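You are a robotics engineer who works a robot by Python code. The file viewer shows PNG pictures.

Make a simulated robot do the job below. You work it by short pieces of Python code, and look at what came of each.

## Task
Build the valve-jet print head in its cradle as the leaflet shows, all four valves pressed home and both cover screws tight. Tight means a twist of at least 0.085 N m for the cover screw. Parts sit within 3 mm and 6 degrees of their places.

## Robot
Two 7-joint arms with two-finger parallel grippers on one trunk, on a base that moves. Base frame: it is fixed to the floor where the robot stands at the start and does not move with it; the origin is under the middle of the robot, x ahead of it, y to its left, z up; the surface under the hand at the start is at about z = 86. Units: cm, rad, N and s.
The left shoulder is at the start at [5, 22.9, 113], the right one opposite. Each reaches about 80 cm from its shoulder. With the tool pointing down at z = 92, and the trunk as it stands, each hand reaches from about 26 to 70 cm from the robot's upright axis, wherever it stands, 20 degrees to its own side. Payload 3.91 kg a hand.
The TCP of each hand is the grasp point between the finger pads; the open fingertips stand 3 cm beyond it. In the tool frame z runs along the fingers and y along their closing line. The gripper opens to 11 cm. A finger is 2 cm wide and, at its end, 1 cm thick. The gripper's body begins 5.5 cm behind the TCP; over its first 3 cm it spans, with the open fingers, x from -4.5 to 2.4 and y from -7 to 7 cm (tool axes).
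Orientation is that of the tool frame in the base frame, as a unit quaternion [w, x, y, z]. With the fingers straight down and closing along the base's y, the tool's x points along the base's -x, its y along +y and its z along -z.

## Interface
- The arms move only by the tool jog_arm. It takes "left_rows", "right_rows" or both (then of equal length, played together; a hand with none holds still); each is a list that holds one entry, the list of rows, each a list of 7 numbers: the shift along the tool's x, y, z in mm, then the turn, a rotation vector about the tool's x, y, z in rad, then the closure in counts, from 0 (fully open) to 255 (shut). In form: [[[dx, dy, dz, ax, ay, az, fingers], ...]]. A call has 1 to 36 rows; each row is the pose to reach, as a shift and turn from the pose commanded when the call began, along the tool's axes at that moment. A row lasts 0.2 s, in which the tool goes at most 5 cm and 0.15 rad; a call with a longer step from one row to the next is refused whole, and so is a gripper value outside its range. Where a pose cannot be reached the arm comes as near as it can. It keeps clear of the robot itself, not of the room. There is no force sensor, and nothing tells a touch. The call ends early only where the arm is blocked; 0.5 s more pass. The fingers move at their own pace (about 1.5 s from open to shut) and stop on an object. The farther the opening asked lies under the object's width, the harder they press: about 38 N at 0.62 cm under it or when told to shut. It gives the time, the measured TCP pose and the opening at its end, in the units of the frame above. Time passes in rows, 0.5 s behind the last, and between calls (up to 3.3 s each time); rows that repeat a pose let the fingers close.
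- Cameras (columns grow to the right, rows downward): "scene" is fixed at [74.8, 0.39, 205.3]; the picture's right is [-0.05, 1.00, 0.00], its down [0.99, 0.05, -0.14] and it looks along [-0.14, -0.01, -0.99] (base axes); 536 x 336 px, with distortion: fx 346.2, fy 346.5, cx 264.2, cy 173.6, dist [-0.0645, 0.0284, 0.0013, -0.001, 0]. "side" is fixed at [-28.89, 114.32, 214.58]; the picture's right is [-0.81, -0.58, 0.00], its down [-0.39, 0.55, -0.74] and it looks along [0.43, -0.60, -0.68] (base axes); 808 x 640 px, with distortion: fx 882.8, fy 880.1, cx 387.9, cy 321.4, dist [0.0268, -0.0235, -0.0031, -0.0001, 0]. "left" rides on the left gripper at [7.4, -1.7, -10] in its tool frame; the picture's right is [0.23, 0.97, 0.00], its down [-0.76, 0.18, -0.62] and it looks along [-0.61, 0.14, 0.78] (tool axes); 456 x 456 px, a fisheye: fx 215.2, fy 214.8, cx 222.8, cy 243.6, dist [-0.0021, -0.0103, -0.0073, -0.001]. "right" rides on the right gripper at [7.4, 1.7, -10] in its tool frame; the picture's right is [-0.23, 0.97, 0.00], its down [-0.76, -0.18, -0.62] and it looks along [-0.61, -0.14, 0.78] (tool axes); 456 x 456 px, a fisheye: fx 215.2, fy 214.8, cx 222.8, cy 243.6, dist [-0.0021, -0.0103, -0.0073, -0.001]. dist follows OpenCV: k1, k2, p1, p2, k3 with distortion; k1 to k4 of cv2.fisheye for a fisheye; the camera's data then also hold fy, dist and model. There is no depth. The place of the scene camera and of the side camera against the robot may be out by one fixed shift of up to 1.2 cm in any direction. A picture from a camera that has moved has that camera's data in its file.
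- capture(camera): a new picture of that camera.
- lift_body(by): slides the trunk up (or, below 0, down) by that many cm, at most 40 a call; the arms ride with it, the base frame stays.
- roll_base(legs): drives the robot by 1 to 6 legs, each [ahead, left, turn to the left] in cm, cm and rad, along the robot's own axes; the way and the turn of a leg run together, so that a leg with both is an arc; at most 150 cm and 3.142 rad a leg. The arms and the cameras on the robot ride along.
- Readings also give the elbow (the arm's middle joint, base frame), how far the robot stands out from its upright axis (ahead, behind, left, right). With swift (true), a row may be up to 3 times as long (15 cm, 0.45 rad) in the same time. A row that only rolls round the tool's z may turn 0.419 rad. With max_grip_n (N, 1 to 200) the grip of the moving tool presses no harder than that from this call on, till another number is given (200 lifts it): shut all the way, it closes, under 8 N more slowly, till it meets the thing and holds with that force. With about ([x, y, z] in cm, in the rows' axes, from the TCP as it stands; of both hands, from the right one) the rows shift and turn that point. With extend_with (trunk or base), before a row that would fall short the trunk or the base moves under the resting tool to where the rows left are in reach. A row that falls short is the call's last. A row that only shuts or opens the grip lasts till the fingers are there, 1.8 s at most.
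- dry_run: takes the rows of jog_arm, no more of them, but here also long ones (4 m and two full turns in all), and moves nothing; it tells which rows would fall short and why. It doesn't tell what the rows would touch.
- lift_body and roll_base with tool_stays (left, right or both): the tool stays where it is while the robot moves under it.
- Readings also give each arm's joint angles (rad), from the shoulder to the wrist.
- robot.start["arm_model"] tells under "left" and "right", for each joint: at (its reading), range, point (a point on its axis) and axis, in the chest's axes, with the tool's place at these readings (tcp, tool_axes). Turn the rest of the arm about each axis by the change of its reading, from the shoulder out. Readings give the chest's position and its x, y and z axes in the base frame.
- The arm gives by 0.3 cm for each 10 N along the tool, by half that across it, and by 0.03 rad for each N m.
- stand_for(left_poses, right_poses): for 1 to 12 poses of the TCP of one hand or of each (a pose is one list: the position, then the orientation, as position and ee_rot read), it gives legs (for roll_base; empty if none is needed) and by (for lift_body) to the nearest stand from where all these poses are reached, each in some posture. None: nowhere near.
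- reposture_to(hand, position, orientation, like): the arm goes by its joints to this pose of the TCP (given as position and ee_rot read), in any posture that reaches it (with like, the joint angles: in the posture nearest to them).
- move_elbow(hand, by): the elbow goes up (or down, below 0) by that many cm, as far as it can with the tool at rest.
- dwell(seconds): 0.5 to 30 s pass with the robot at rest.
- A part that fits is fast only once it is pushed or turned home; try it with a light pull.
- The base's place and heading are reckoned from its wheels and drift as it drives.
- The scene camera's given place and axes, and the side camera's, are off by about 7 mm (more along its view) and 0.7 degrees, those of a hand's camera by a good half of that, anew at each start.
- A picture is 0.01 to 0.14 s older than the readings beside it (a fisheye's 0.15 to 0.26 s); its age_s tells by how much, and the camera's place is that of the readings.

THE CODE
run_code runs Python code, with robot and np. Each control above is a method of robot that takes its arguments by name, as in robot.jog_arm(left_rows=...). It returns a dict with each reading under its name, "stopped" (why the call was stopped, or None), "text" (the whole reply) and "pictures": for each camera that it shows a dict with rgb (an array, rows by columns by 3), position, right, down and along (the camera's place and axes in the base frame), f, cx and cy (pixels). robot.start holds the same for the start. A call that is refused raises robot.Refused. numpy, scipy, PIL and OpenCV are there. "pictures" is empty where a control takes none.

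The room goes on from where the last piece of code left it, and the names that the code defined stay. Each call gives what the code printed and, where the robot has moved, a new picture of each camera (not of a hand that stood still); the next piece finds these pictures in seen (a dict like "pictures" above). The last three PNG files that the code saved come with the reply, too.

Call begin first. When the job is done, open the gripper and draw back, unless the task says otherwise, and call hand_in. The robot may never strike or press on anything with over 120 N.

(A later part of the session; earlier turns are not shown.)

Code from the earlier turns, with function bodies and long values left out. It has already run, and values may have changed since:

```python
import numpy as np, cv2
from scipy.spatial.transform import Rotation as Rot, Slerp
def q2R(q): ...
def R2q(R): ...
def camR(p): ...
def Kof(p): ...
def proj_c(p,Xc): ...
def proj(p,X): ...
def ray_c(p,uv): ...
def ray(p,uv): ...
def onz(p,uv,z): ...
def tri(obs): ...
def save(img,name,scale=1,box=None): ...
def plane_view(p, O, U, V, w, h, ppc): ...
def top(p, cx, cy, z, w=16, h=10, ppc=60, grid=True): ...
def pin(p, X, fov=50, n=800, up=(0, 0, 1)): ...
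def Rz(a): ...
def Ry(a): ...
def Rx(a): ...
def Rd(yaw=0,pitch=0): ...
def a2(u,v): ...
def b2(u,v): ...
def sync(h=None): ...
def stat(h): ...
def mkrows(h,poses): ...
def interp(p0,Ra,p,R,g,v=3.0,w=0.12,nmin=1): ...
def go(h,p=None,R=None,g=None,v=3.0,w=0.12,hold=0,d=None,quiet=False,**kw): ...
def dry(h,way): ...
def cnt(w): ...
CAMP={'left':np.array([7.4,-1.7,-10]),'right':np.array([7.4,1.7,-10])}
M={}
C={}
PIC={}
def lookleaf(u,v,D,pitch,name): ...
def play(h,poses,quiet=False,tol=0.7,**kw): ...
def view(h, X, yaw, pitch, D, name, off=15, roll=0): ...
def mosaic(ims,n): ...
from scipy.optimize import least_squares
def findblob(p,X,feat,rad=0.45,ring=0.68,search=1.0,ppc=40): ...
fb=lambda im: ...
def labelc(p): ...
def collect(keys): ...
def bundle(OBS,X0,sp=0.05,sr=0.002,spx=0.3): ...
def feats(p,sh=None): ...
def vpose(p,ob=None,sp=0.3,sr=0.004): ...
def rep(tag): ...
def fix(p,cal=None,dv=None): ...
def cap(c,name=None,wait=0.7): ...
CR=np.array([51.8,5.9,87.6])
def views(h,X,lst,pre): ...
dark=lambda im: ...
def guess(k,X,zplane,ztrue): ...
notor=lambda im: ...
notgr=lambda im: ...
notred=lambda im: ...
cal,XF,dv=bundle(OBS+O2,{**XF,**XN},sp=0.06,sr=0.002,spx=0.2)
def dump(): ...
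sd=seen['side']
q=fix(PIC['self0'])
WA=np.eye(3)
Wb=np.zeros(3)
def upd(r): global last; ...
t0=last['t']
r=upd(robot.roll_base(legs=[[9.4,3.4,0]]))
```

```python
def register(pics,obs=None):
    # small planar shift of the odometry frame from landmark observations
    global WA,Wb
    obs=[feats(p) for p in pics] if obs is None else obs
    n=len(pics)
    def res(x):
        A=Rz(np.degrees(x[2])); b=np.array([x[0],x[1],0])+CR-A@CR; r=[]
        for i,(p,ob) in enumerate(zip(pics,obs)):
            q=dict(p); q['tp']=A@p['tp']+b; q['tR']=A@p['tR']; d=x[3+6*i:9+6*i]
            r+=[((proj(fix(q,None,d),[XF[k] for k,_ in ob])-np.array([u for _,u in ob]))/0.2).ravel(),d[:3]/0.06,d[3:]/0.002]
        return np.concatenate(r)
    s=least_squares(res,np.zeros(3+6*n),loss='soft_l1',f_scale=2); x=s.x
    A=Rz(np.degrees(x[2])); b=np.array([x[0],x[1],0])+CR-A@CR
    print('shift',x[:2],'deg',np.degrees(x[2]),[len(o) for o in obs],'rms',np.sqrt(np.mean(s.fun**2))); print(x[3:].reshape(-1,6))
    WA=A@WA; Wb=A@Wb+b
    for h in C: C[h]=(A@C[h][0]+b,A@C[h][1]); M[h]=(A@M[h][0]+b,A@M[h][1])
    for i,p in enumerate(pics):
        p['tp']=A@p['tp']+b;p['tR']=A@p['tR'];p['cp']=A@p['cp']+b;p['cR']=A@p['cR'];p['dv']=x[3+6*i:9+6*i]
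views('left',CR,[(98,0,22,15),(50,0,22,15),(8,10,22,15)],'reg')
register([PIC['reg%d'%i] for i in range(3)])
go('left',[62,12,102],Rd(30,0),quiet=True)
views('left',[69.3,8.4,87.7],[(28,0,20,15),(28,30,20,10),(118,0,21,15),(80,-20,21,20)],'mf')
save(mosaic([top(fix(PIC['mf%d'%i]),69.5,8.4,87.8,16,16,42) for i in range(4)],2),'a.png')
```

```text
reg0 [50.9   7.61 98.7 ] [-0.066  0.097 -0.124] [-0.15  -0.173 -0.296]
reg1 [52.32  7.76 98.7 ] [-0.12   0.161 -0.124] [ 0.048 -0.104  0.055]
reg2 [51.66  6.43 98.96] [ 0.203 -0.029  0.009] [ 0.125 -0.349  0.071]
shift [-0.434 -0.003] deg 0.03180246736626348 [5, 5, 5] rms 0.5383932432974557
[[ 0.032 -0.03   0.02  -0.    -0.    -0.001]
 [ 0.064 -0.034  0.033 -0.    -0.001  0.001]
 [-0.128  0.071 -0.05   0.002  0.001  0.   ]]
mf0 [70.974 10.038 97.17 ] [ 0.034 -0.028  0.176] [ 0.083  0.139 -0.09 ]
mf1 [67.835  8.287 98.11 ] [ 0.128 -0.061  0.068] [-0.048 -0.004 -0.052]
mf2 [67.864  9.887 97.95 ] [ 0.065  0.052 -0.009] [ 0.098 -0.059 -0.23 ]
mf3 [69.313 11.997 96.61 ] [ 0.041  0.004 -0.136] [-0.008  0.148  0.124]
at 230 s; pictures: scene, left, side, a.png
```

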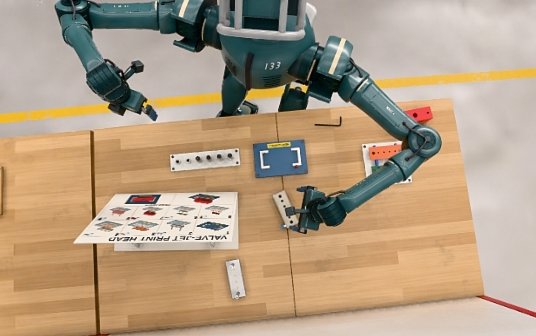

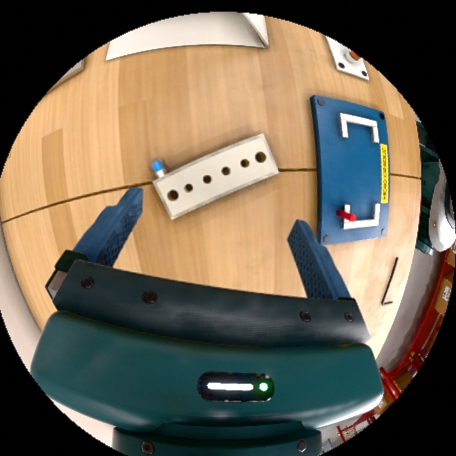

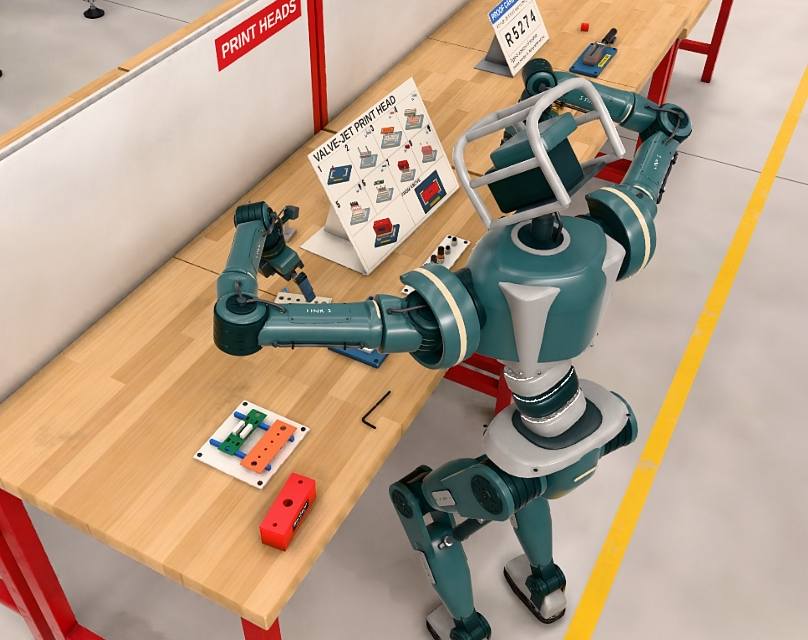

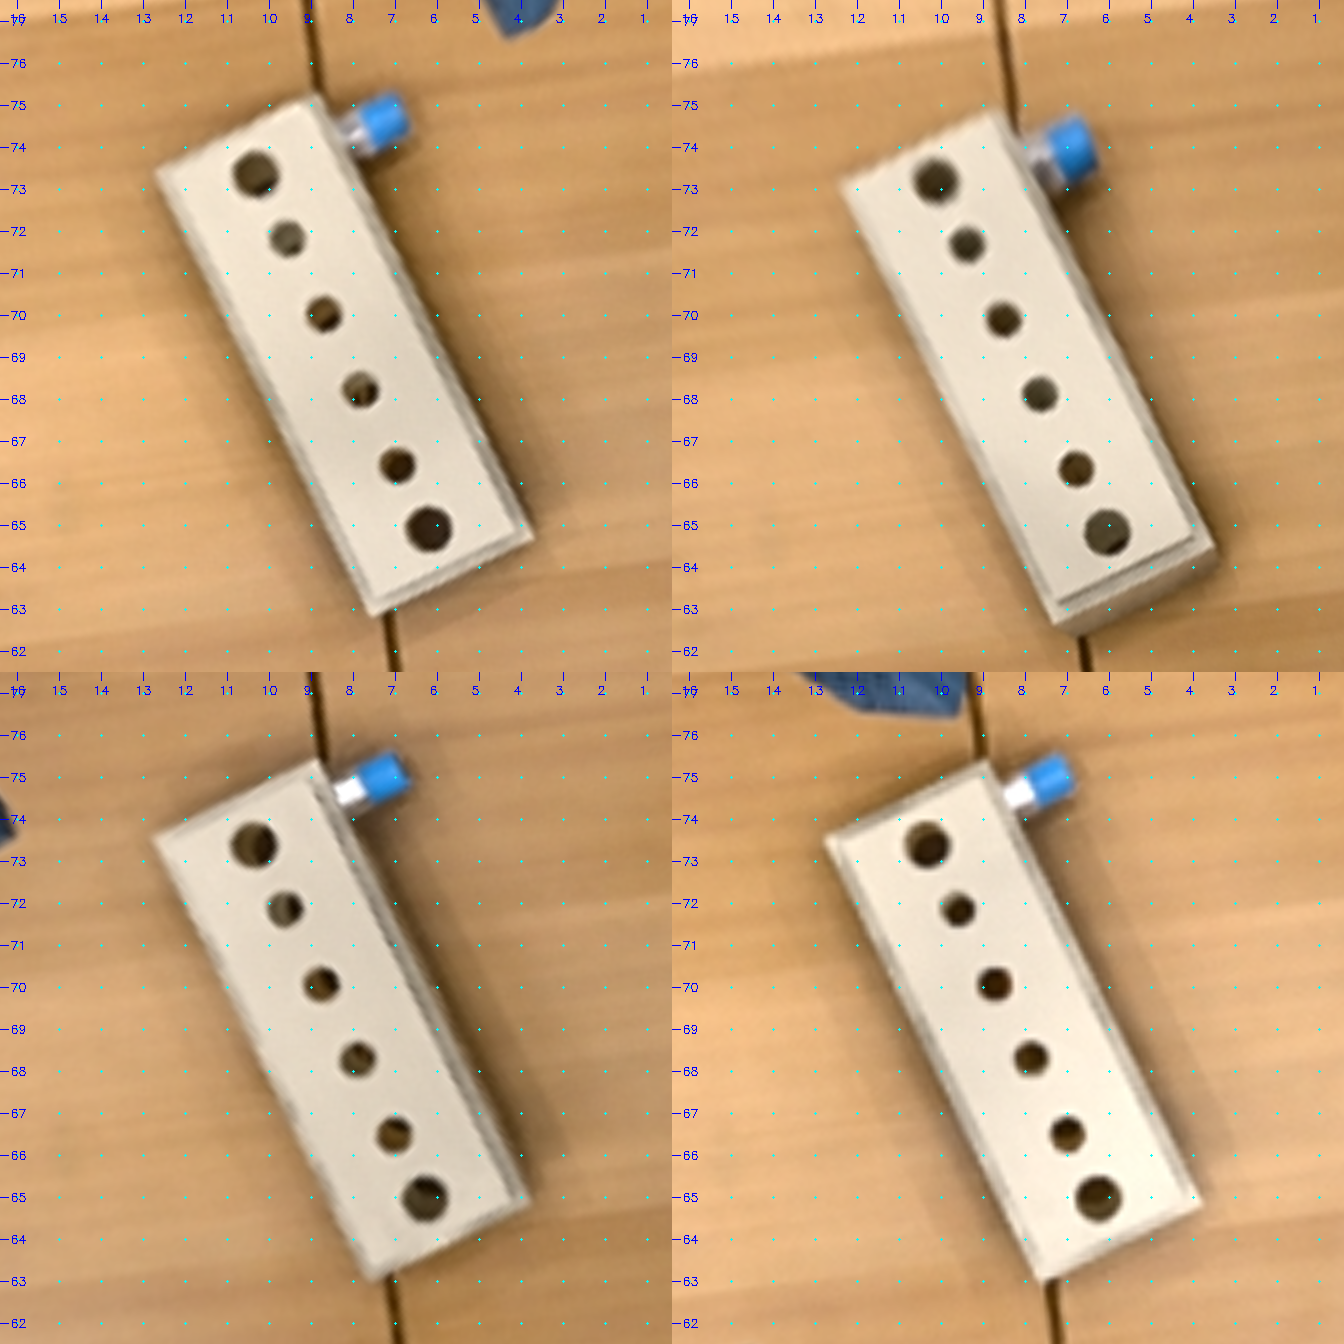

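```python
def vpose_for(h,X,yaw,pitch,D,off=15):
    R=Rd(yaw,pitch); sg=1 if h=='left' else -1
    dv=np.array([-np.sin(np.radians(off)),0.05*sg,np.cos(np.radians(off))]); dv/=np.linalg.norm(dv)
    return np.array(X)-D*(R@dv)-R@CAMP[h],R
NP_=np.array([92.5,-6,89])
p,R=vpose_for('left',NP_,115,-45,26,10); print(p)
dry('left',[([74,14,102],Rd(115,-45)),(p,R)])
go('left',[74,14,102],Rd(115,-45),quiet=True)
go('left',p,R,v=2); print(last['left_elbow'])
pc=cap('left','np0')
save(pin(fix(pc),NP_,50,900),'a.png')
```

```text
[86.618  5.663 97.968]
every row is in reach
left t 234.5 meas [86.846  5.577 97.89 ] err [ 0.228 -0.086 -0.078] rot err deg [-0.187 -0.152 -0.258] gap 11.01 stop None
[57.64, 36.1, 113.79]
at 235 s; pictures: scene, left, side, a.png
```

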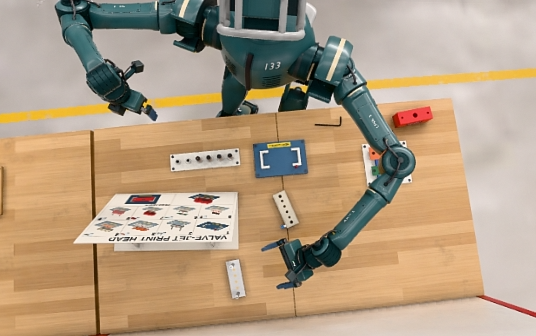

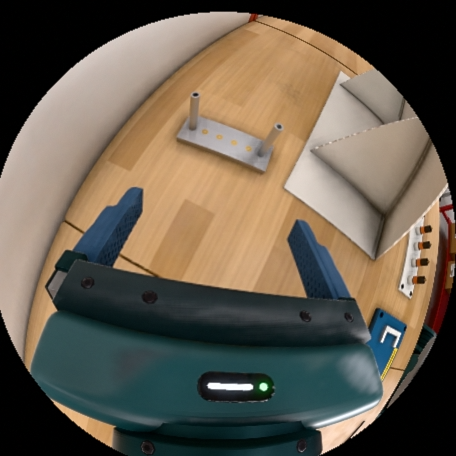

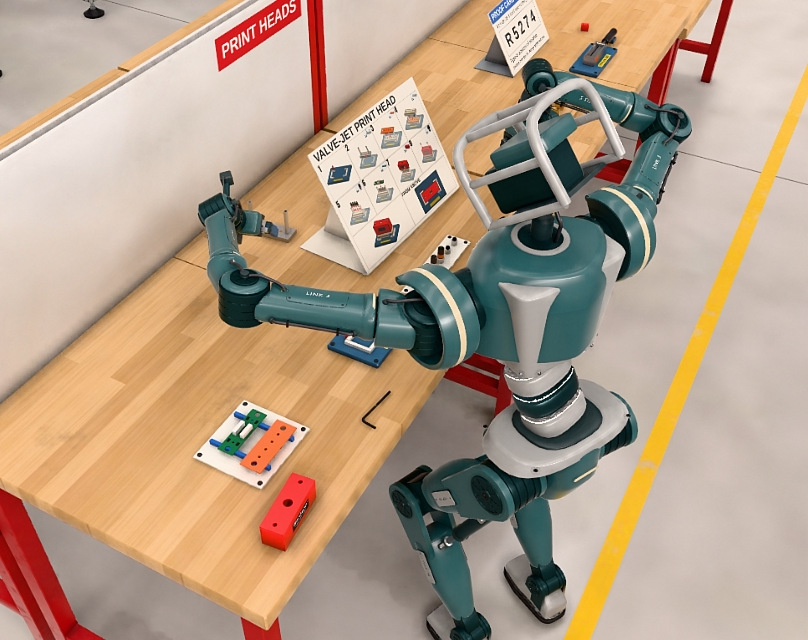

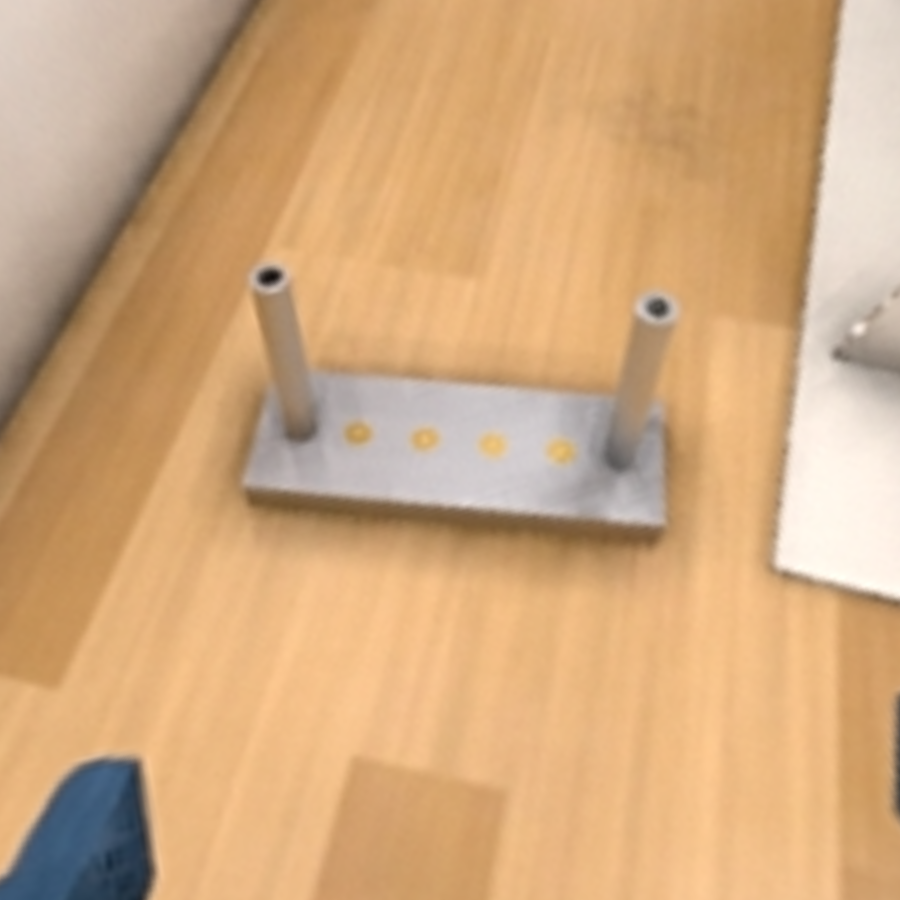

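```python
p,R=vpose_for('left',[90,-6.5,90],104,-45,21,15); print(p)
go('left',p,R,v=2); pc=cap('left','np1')
p,R=vpose_for('left',[91,-6.5,90],135,-35,22,10); print(p)
dry('left',[(p,R)])
save(mosaic([top(fix(PIC['np%d'%i]),93,-6.5,87,18,18,36) for i in range(2)]+[top(fix(PIC['np%d'%i]),93,-6.5,93,18,18,36) for i in range(2)],2),'a.png')
```

```text
[87.276  1.734 95.86 ]
left t 236.2 meas [87.229  1.437 95.9  ] err [-0.047 -0.297  0.04 ] rot err deg [ 0.028 -0.083  0.046] gap 11.01 stop None
[83.778 -0.129 97.478]
every row is in reach
at 237 s; pictures: scene, left, side, a.png
```

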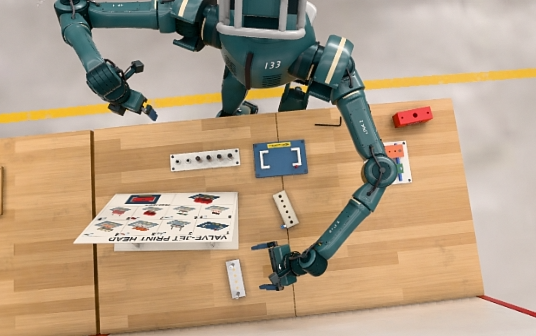

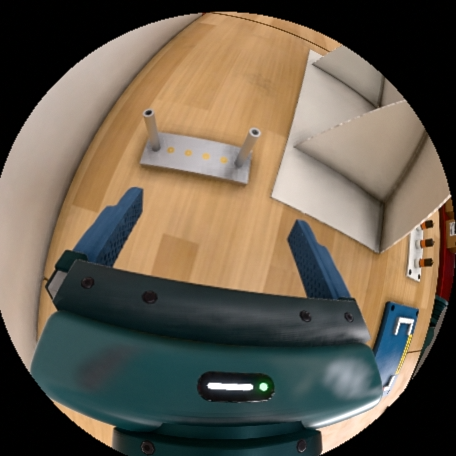

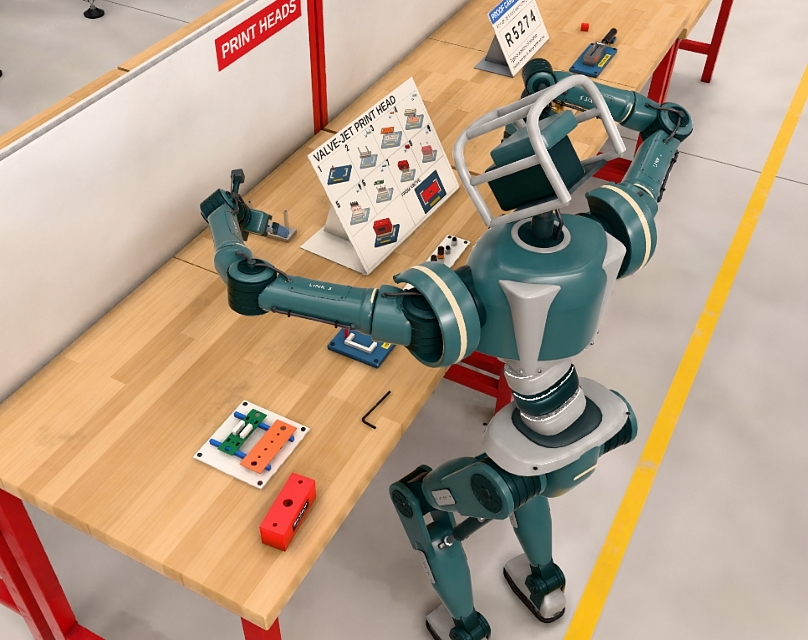

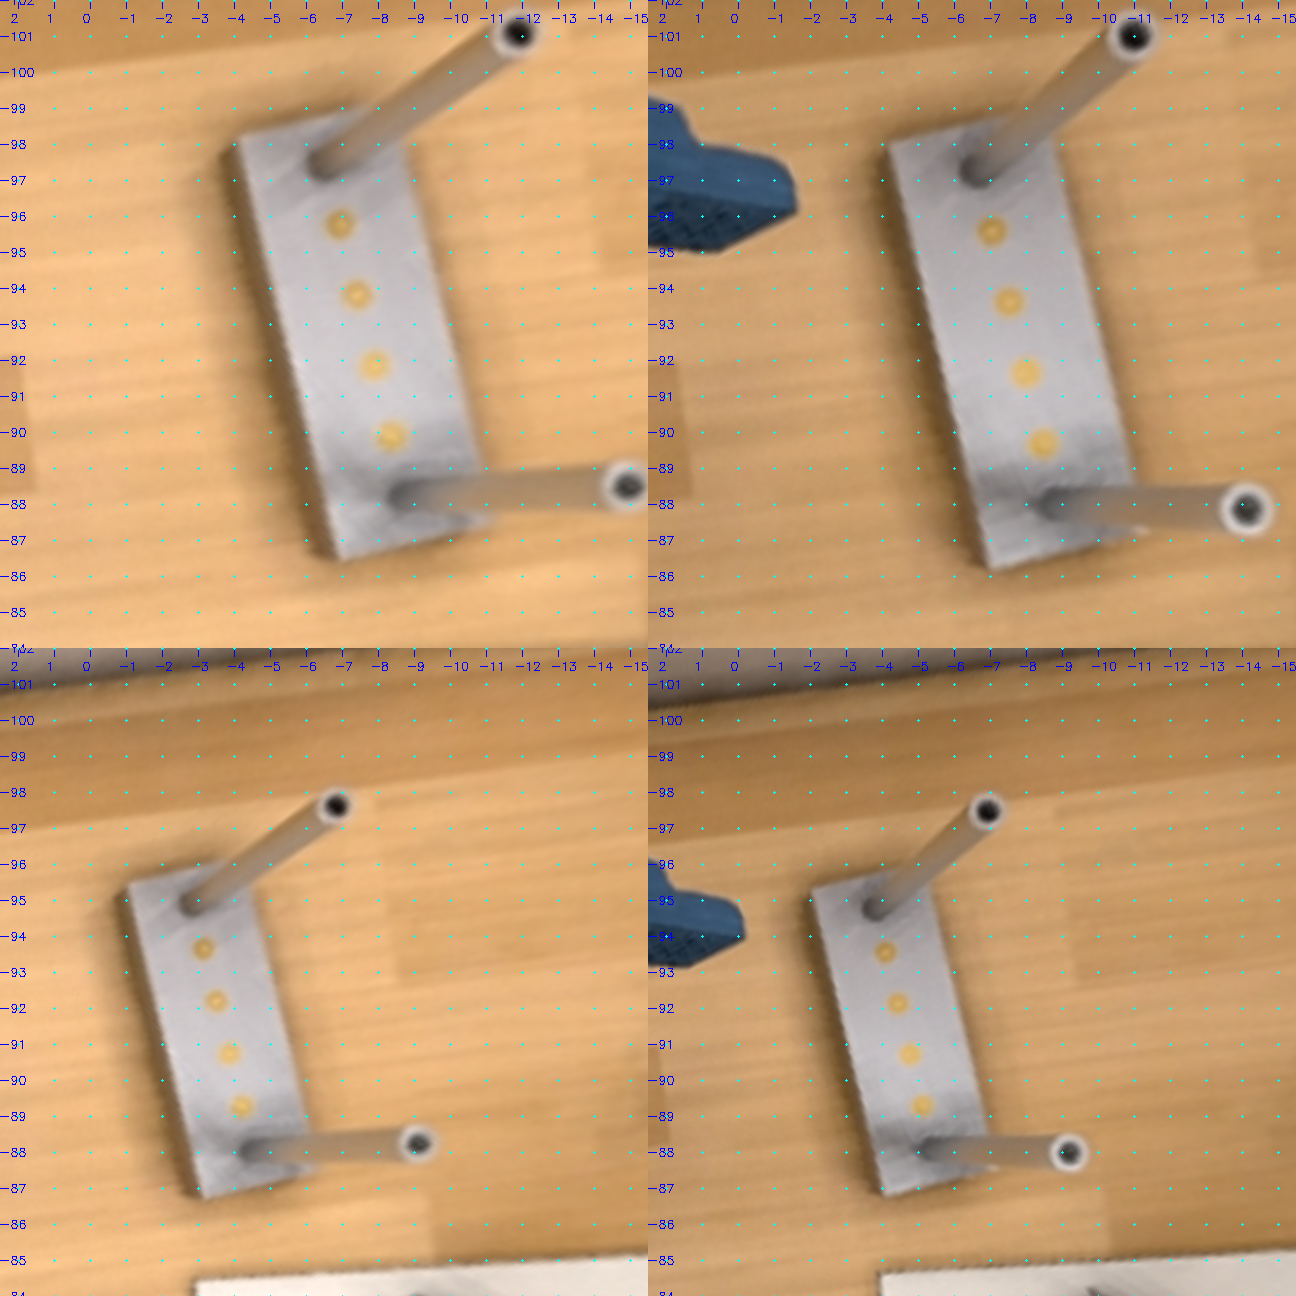

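```python
Rg=Rd(103.7,-45); post=np.array([88.05,-8.85,90.5]); pg=post-Rg@np.array([0,0,1.0]); print(pg)
go('left',pg-Rg@np.array([0,0,6]),Rg,g=cnt(4.5),v=1.5,hold=3)
pc=cap('left','np2')
save(mosaic([top(fix(pc),92,-7,87.1,16,16,40),top(fix(pc),92,-7,93.2,16,16,40)],2),'a.png')
```

```text
[87.883 -8.163 91.207]
left t 238.3 meas [86.792 -4.193 95.67 ] err [-0.086 -0.152  0.22 ] rot err deg [ 0.025 -0.057 -0.013] gap 4.49 stop None
at 239 s; pictures: scene, left, side, a.png
```

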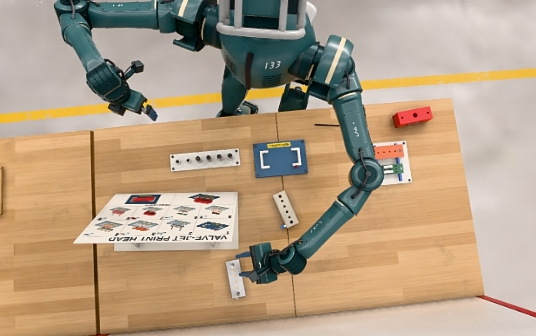

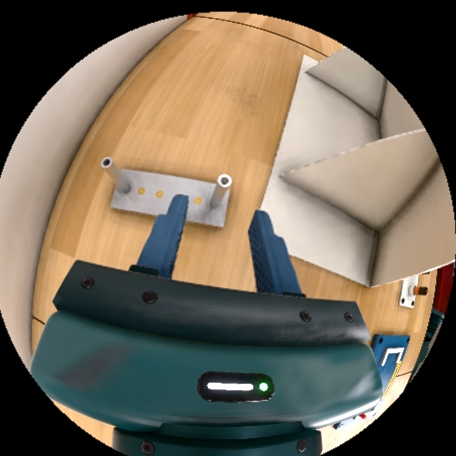

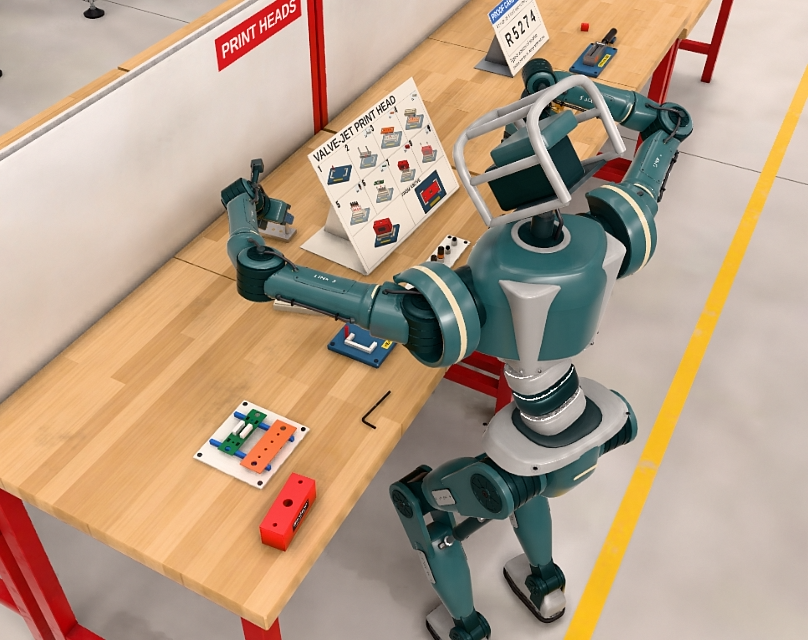

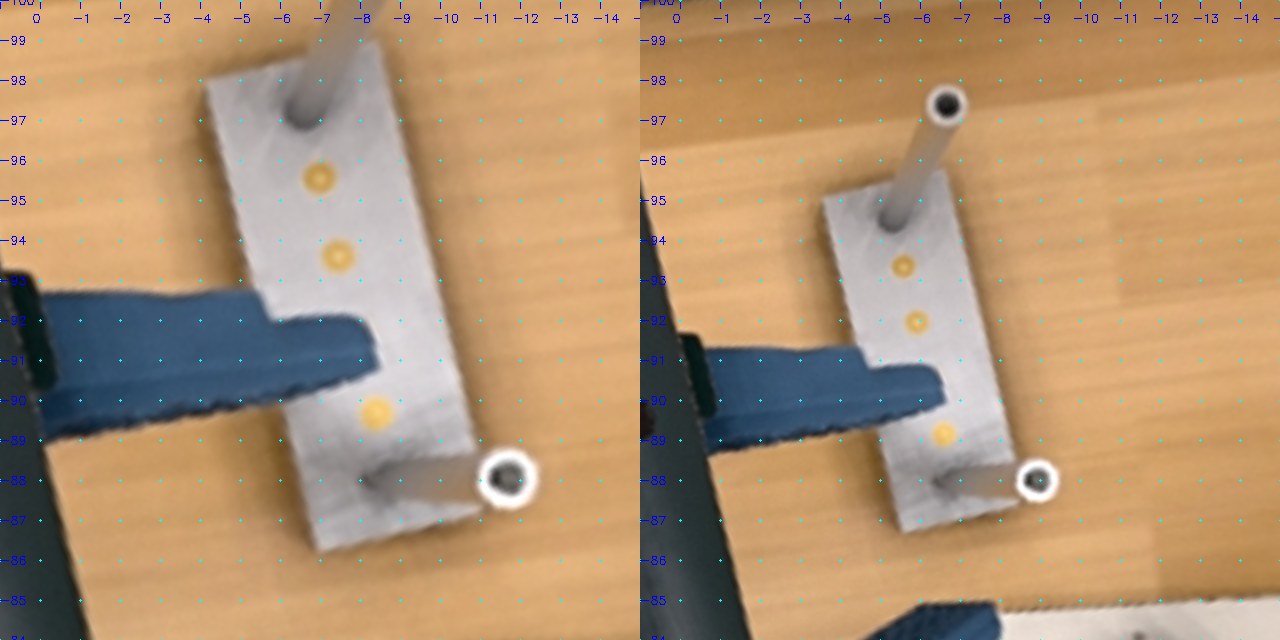

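```python
def grip(h,g,n=2,**kw):
    return play(h,[(C[h][0],C[h][1],g)]*n,**kw)
go('left',pg+[0,0.05,-0.1],v=1.0)
grip('left',255,max_grip_n=35)
upd(robot.dwell(seconds=0.8)); stat('left')
go('left',d=[0,0,1.5],v=0.5)
pc=cap('left','np3')
```

```text
left t 240.9 meas [87.994 -8.172 91.08 ] err [ 0.112 -0.059 -0.027] rot err deg [-0.024 -0.019 -0.131] gap 4.49 stop None
left t 242.0 meas [87.944 -8.222 91.05 ] err [ 0.062 -0.109 -0.057] rot err deg [-0.024 -0.019 -0.131] gap 0.94 stop None
left t 242.8 meas [87.944 -8.222 91.05 ] err [ 0.062 -0.109 -0.057] rot err deg [-0.024 -0.019 -0.131] gap 0.94 stop None
left t 243.8 meas [87.884 -8.242 92.73 ] err [ 0.002 -0.129  0.123] rot err deg [ 0.052 -0.023  0.052] gap 0.97 stop None
at 244 s; pictures: scene, left, side
```

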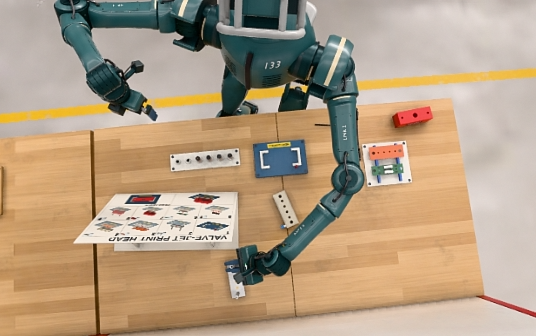

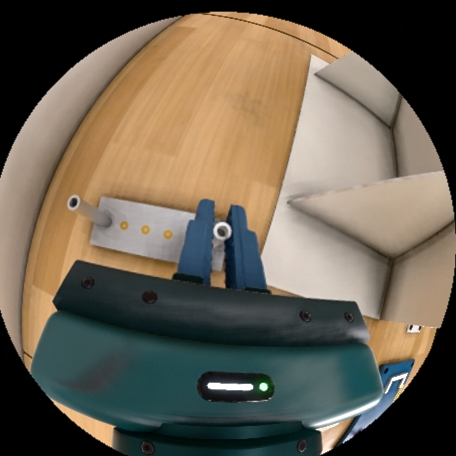

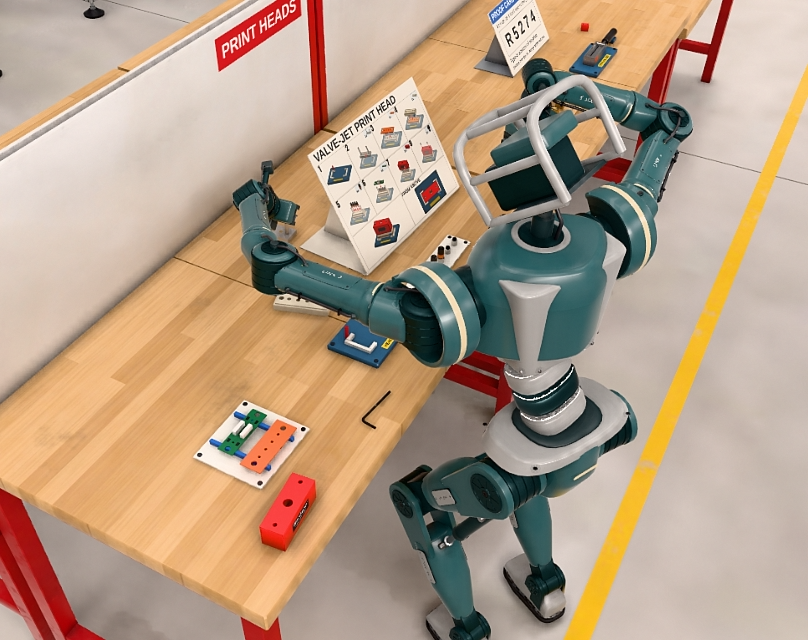

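```python
q=fix(PIC['np3']); print(proj(q,[[97.3,-6.6,94.85],[97.3,-6.6,94.35],[88.0,-8.9,94.85]]))
way=[([86,12,93.2],Rd(110,-45)),([78,20,93.2],Rd(130,-45)),([70,22,93.2],Rd(150,-45))]
dry('left',way)
ps=[];p0,Ra=C['left']
for p,R in way: ps+=interp(p0,Ra,np.array(p,float),R,255,1.5,0.06); p0,Ra=np.array(p,float),R
play('left',ps)
pc=cap('left','np4')
```

```text
[[ 62.618 192.97 ]
 [ 66.628 195.483]
 [228.371 219.213]]
every row is in reach
left t 250.5 meas [70.217 22.128 93.17 ] err [ 0.217  0.128 -0.03 ] rot err deg [-0.269  0.124 -0.448] gap 0.95 stop None
at 251 s; pictures: scene, left, side
```

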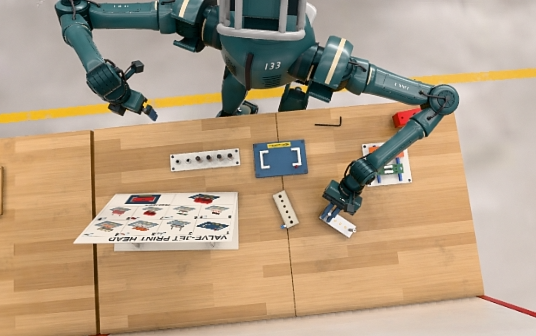

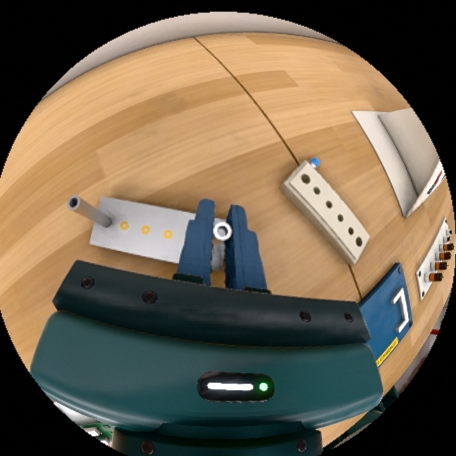

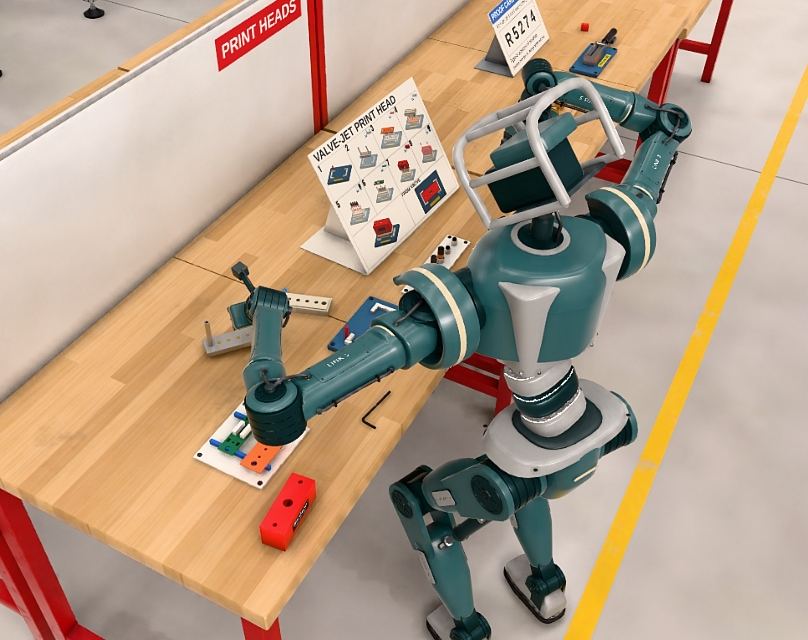

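```python
def zoom(p,box,scale=6,pts=None):
    x0,y0,x1,y1=box; im=cv2.resize(p['rgb'][y0:y1,x0:x1],None,fx=scale,fy=scale,interpolation=cv2.INTER_CUBIC).copy()
    for u in range((x0+9)//10*10,x1,10): cv2.putText(im,str(u),(int((u-x0+.5)*scale)-10,12),0,0.35,(0,0,255),1); cv2.line(im,(int((u-x0+.5)*scale),14),(int((u-x0+.5)*scale),20),(0,0,255),1)
    for v in range((y0+9)//10*10,y1,10): cv2.putText(im,str(v),(0,int((v-y0+.5)*scale)+4),0,0.35,(0,0,255),1); cv2.line(im,(24,int((v-y0+.5)*scale)),(30,int((v-y0+.5)*scale)),(0,0,255),1)
    if pts is not None:
        for u,v in pts: cv2.circle(im,(int(round(((u-x0+.5)*scale-.5)*16)),int(round(((v-y0+.5)*scale-.5)*16))),24,(0,255,0),-1,cv2.LINE_AA,4)
    return im
def planepose(p,yaw,c,z=86.0):
    R=Rz(yaw); return lambda L: np.atleast_2d(np.array(L,float))@R.T+np.array([c[0],c[1],z])
NPM=[[-4.7,0,7.2],[4.7,0,7.2],[-3,0,1.1],[-1,0,1.1],[1,0,1.1],[3,0,1.1],[6,2.2,1.1],[6,-2.2,1.1],[-6,2.2,1.1],[-6,-2.2,1.1]]
f=planepose(None,13.9,(92.65,-7.75))
W0=f(NPM)
q2=fix(PIC['np2']); 
# where they would be if rigid with the hand since the grasp
Tg=(np.array([87.94,-8.22,91.05]),Rg); q4=fix(PIC['np4'])
W4=(W0-Tg[0])@Tg[1]@q4['TR'].T+q4['Tp']
save(np.vstack([zoom(q2,(50,140,280,280),5,proj(q2,W0)),zoom(q4,(50,160,280,300),5,proj(q4,W4))]),'a.png')
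```

```text
at 251 s; pictures: a.png
```

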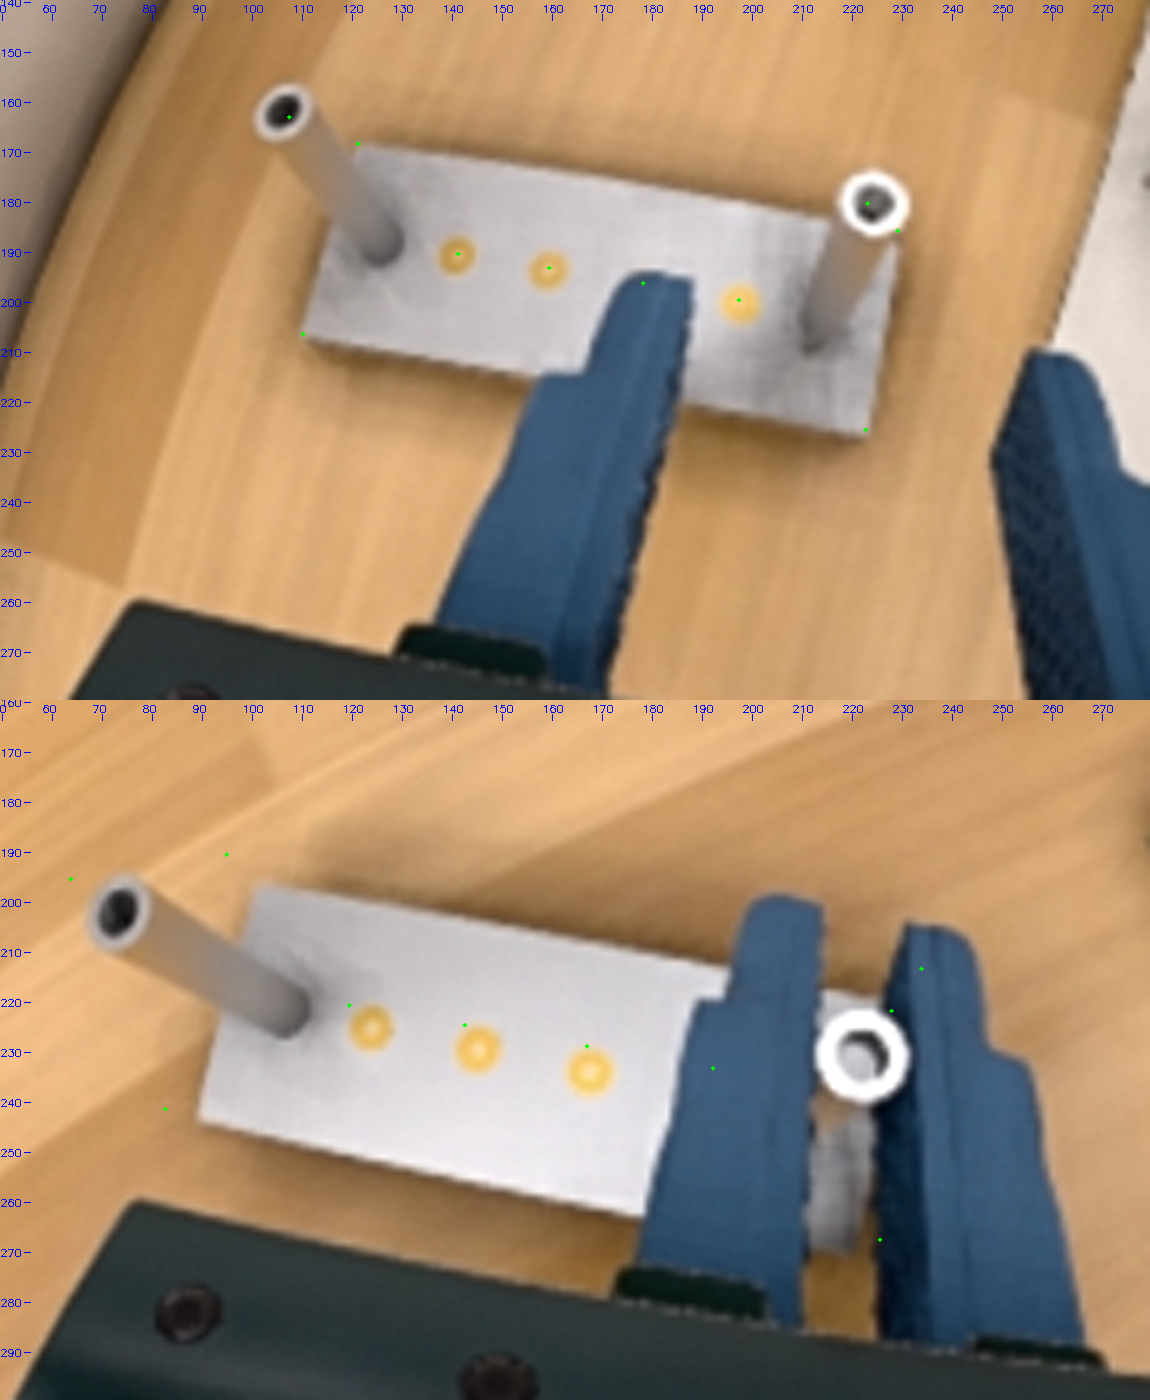

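```python
def pnp(q,L,uv,c0,R0_,fixrp=False):
    L=np.array(L,float);uv=np.array(uv,float)
    def un(x): return np.array(c0)+x[:3],Rot.from_rotvec(x[3:]*([0,0,1] if fixrp else [1,1,1])).as_matrix()@R0_
    def res(x):
        c,R=un(x); return np.r_[(proj(q,L@R.T+c)-uv).ravel(),x*1e-3]
    s=least_squares(res,np.zeros(6)); c,R=un(s.x)
    print('pnp c',c,'euler zyx',Rot.from_matrix(R).as_euler('ZYX',degrees=True),'rms px',np.sqrt(np.mean(s.fun[:-6]**2)))
    return c,R
c,R=pnp(q4,[[4.7,0,7.2],[-4.7,0,7.2],[3,0,1.1],[1,0,1.1],[-1,0,1.1],[6,-2.2,1.1],[6,2.2,1.1]],[(73,202),(221.8,230.5),(123.8,224.8),(145.2,229.3),(167.5,233.8),(101.5,196),(89,243)],[73,26,88],Rz(60))
print(np.array([[6,2.2,0],[6,-2.2,0],[-6,2.2,0],[-6,-2.2,0]])@R.T+c)
c2,R2=pnp(q2,[[4.7,0,7.2],[-4.7,0,7.2],[3,0,1.1],[1,0,1.1],[-3,0,1.1],[6,-2.2,1.1],[6,2.2,1.1],[-6,2.2,1.1]],[(106.3,161.7),(224.3,180),(140.8,190.6),(159.2,193.5),(197.6,200.2),(121,167.8),(109.5,206.5),(223,226.5)],[92.6,-7.7,86],Rz(14))
```

```text
pnp c [72.944 25.816 86.899] euler zyx [58.776  0.603  0.366] rms px 0.20042931059421334
[[74.173 32.087 86.85 ]
 [77.935 29.806 86.822]
 [67.952 21.826 86.977]
 [71.715 19.545 86.948]]
pnp c [92.558 -7.623 86.305] euler zyx [13.465  0.108  0.59 ] rms px 0.16244129861599618
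at 251 s; pictures: none, as the robot has not moved
```

```python
print((W4[2]+W4[5])/2)
go('left',d=[0,0,-0.8],v=0.3)
grip('left',cnt(4.5))
pc=cap('left','np5')
go('left',C['left'][0]-C['left'][1]@np.array([0,0,8]),v=1.5)
go('left',[68,25,103],Rd(100,-15),g=0,quiet=True)
views('left',[73,25.8,88],[(60,0,22,15),(100,0,22,15),(20,10,22,15)],'nq')
save(mosaic([top(fix(PIC['nq%d'%i]),73,25.8,87.2,15,15,30) for i in range(3)]+[top(fix(PIC['nq%d'%i]),73,25.8,93.3,15,15,30) for i in range(3)],3),'a.png')
```

```text
[73.121 25.727 89.298]
left t 252.0 meas [70.107 22.028 92.76 ] err [0.107 0.028 0.36 ] rot err deg [ 0.265 -0.238  0.177] gap 0.95 stop None
left t 252.9 meas [70.017 22.008 92.37 ] err [ 0.017  0.008 -0.03 ] rot err deg [ 0.265 -0.238  0.177] gap 4.44 stop None
left t 255.2 meas [65.246 24.795 98.24 ] err [ 0.145 -0.033  0.183] rot err deg [ 0.124 -0.355  0.119] gap 4.44 stop None
nq0 [73.474 27.49  99.05 ] [ 0.139 -0.095 -0.174] [ 0.     0.    -0.123]
nq1 [72.154 27.339 99.28 ] [ 0.044 -0.044  0.056] [ 0.249 -0.059  0.01 ]
nq2 [72.595 26.259 99.37 ] [ 0.047 -0.016  0.019] [-0.095 -0.153 -0.091]
at 266 s; pictures: scene, left, side, a.png
```

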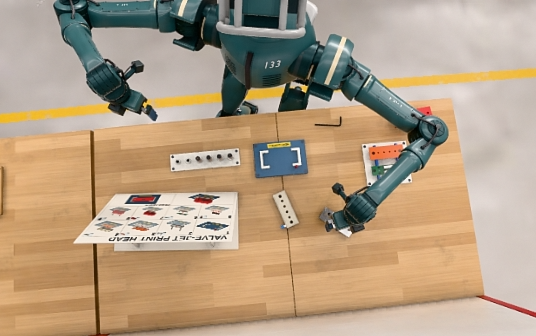

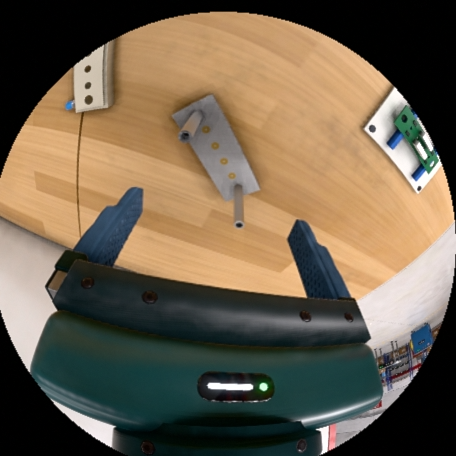

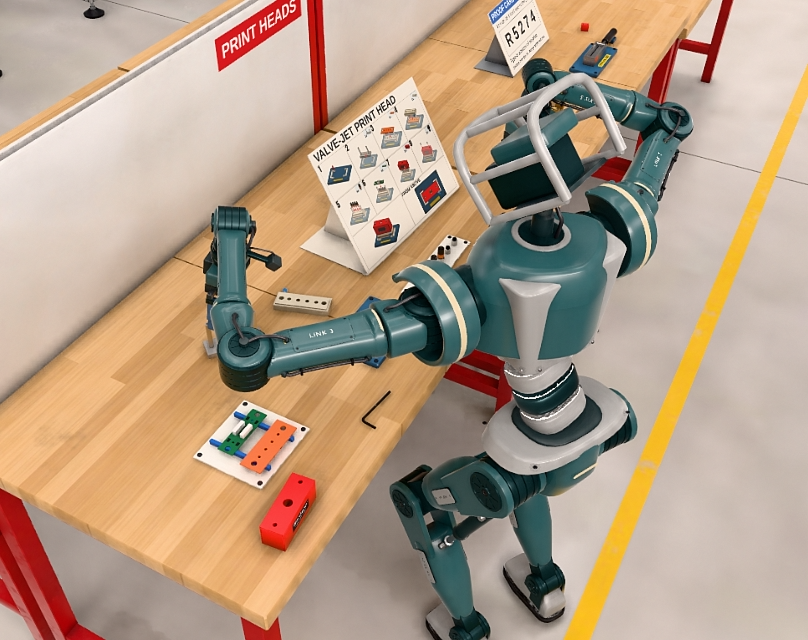

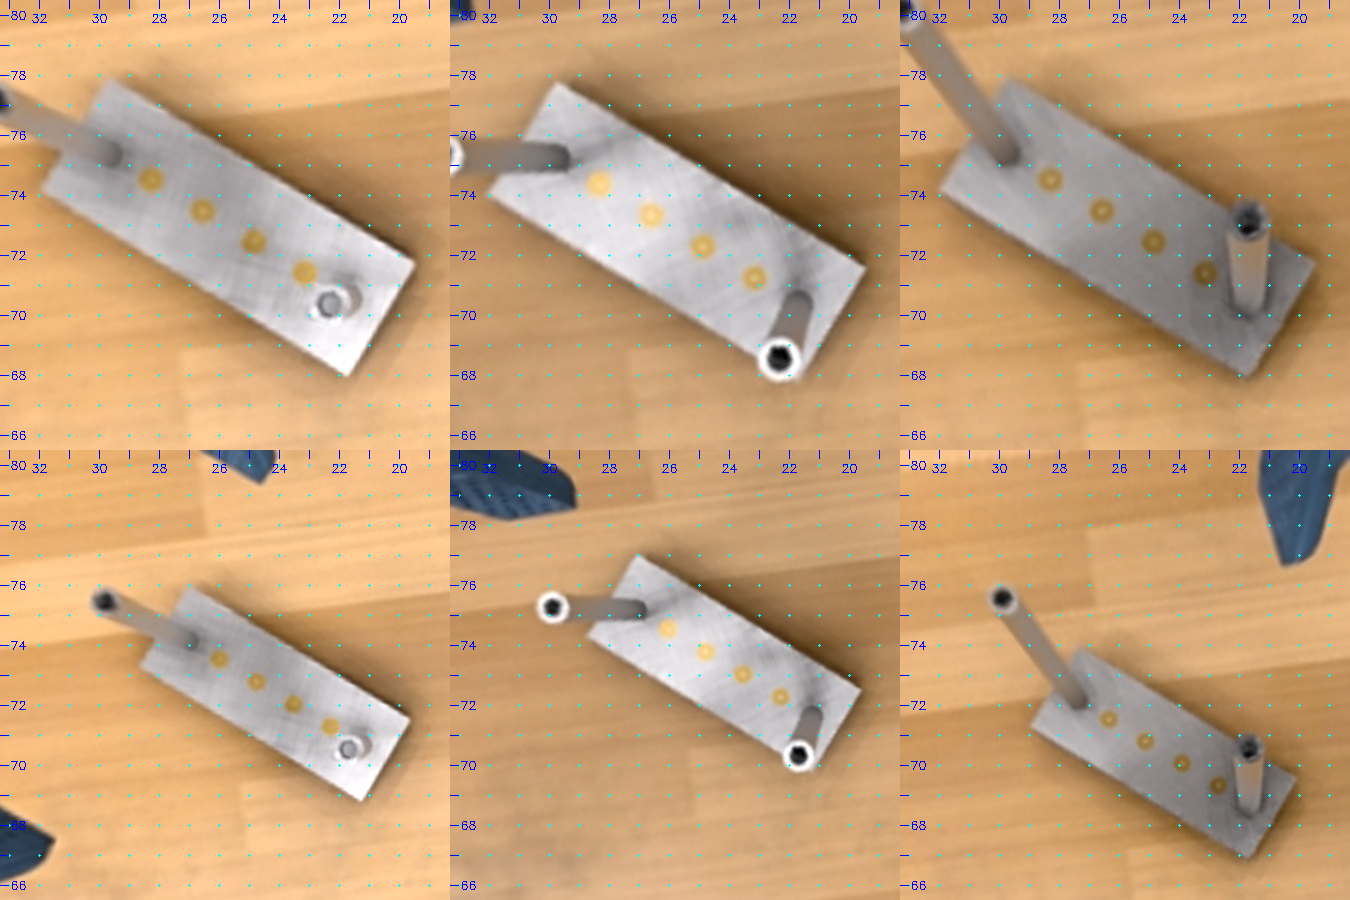

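```python
go('left',[62,14,106],Rd(60,0),quiet=True)
r=upd(robot.roll_base(legs=[[-7.1,0.9,0],[0,0,0.342]])); print(r['text'])
sync()
go('left',[52,15,104],Rd(98,0),quiet=True)
views('left',CR,[(98,0,22,15),(50,0,22,15),(8,10,22,15),(140,0,22,15),(98,10,20,15)],'reg')
register([PIC['reg%d'%i] for i in range(5)])
```

```text
t: 269.6
left_position: [48.76, 31.08, 105.9]
left_ee_rot: [0.0, -0.64, 0.769, -0.001]
left_finger_gap: 11.02
left_joint angles: [1.716, 1.14, -1.283, 2.072, -1.304, 1.904, -0.768]
left_elbow: [31.44, 53.7, 114.58]
right_position: [47.79, -23.95, 109.89]
right_ee_rot: [0.008, 0.001, 1.0, 0.0]
right_finger_gap: 11.0
right_joint angles: [1.951, 1.117, -1.417, 2.049, -1.19, 1.915, -2.128]
right_elbow: [31.1, -46.39, 118.06]
trunk travel left (down, up): [-33.9, 16.4]
robot x, y, heading: [12.2, 3.18, -0.001]
stands out: [43.7, 29.5, 56.9, 56.4]
chest position: [12.04, 3.33, 111.93]
chest axes: [[1.0, -0.0004, -0.0001], [0.0004, 1.0, 0.0003], [0.0001, -0.0003, 1.0]]
reg0 [50.925  7.597 98.77 ] [-0.041  0.084 -0.054] [ 0.    -0.    -0.103]
reg1 [52.245  7.568 98.91 ] [-0.195 -0.031  0.086] [-0.097  0.208 -0.17 ]
reg2 [51.116  6.557 98.93 ] [-0.341  0.098 -0.021] [ 0.122  0.119 -0.244]
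reg3 [50.016  6.527 98.82 ] [-0.085 -0.014 -0.004] [ 0.039  0.108 -0.062]
reg4 [50.926  6.437 97.17 ] [-0.099  0.058  0.03 ] [ 0.228  0.3   -0.046]
shift [ 0.08  -0.125] deg -0.07786139167105967 [5, 5, 5, 5, 3] rms 0.6661326589752171
[[-0.097 -0.077 -0.081 -0.001  0.001  0.   ]
 [ 0.045  0.105 -0.056  0.002 -0.    -0.   ]
 [ 0.192 -0.028  0.006  0.001 -0.002 -0.001]
 [-0.035  0.007 -0.01  -0.     0.001  0.   ]
 [-0.036  0.006 -0.076  0.001  0.     0.001]]
at 286 s; pictures: scene, right, left, side
```

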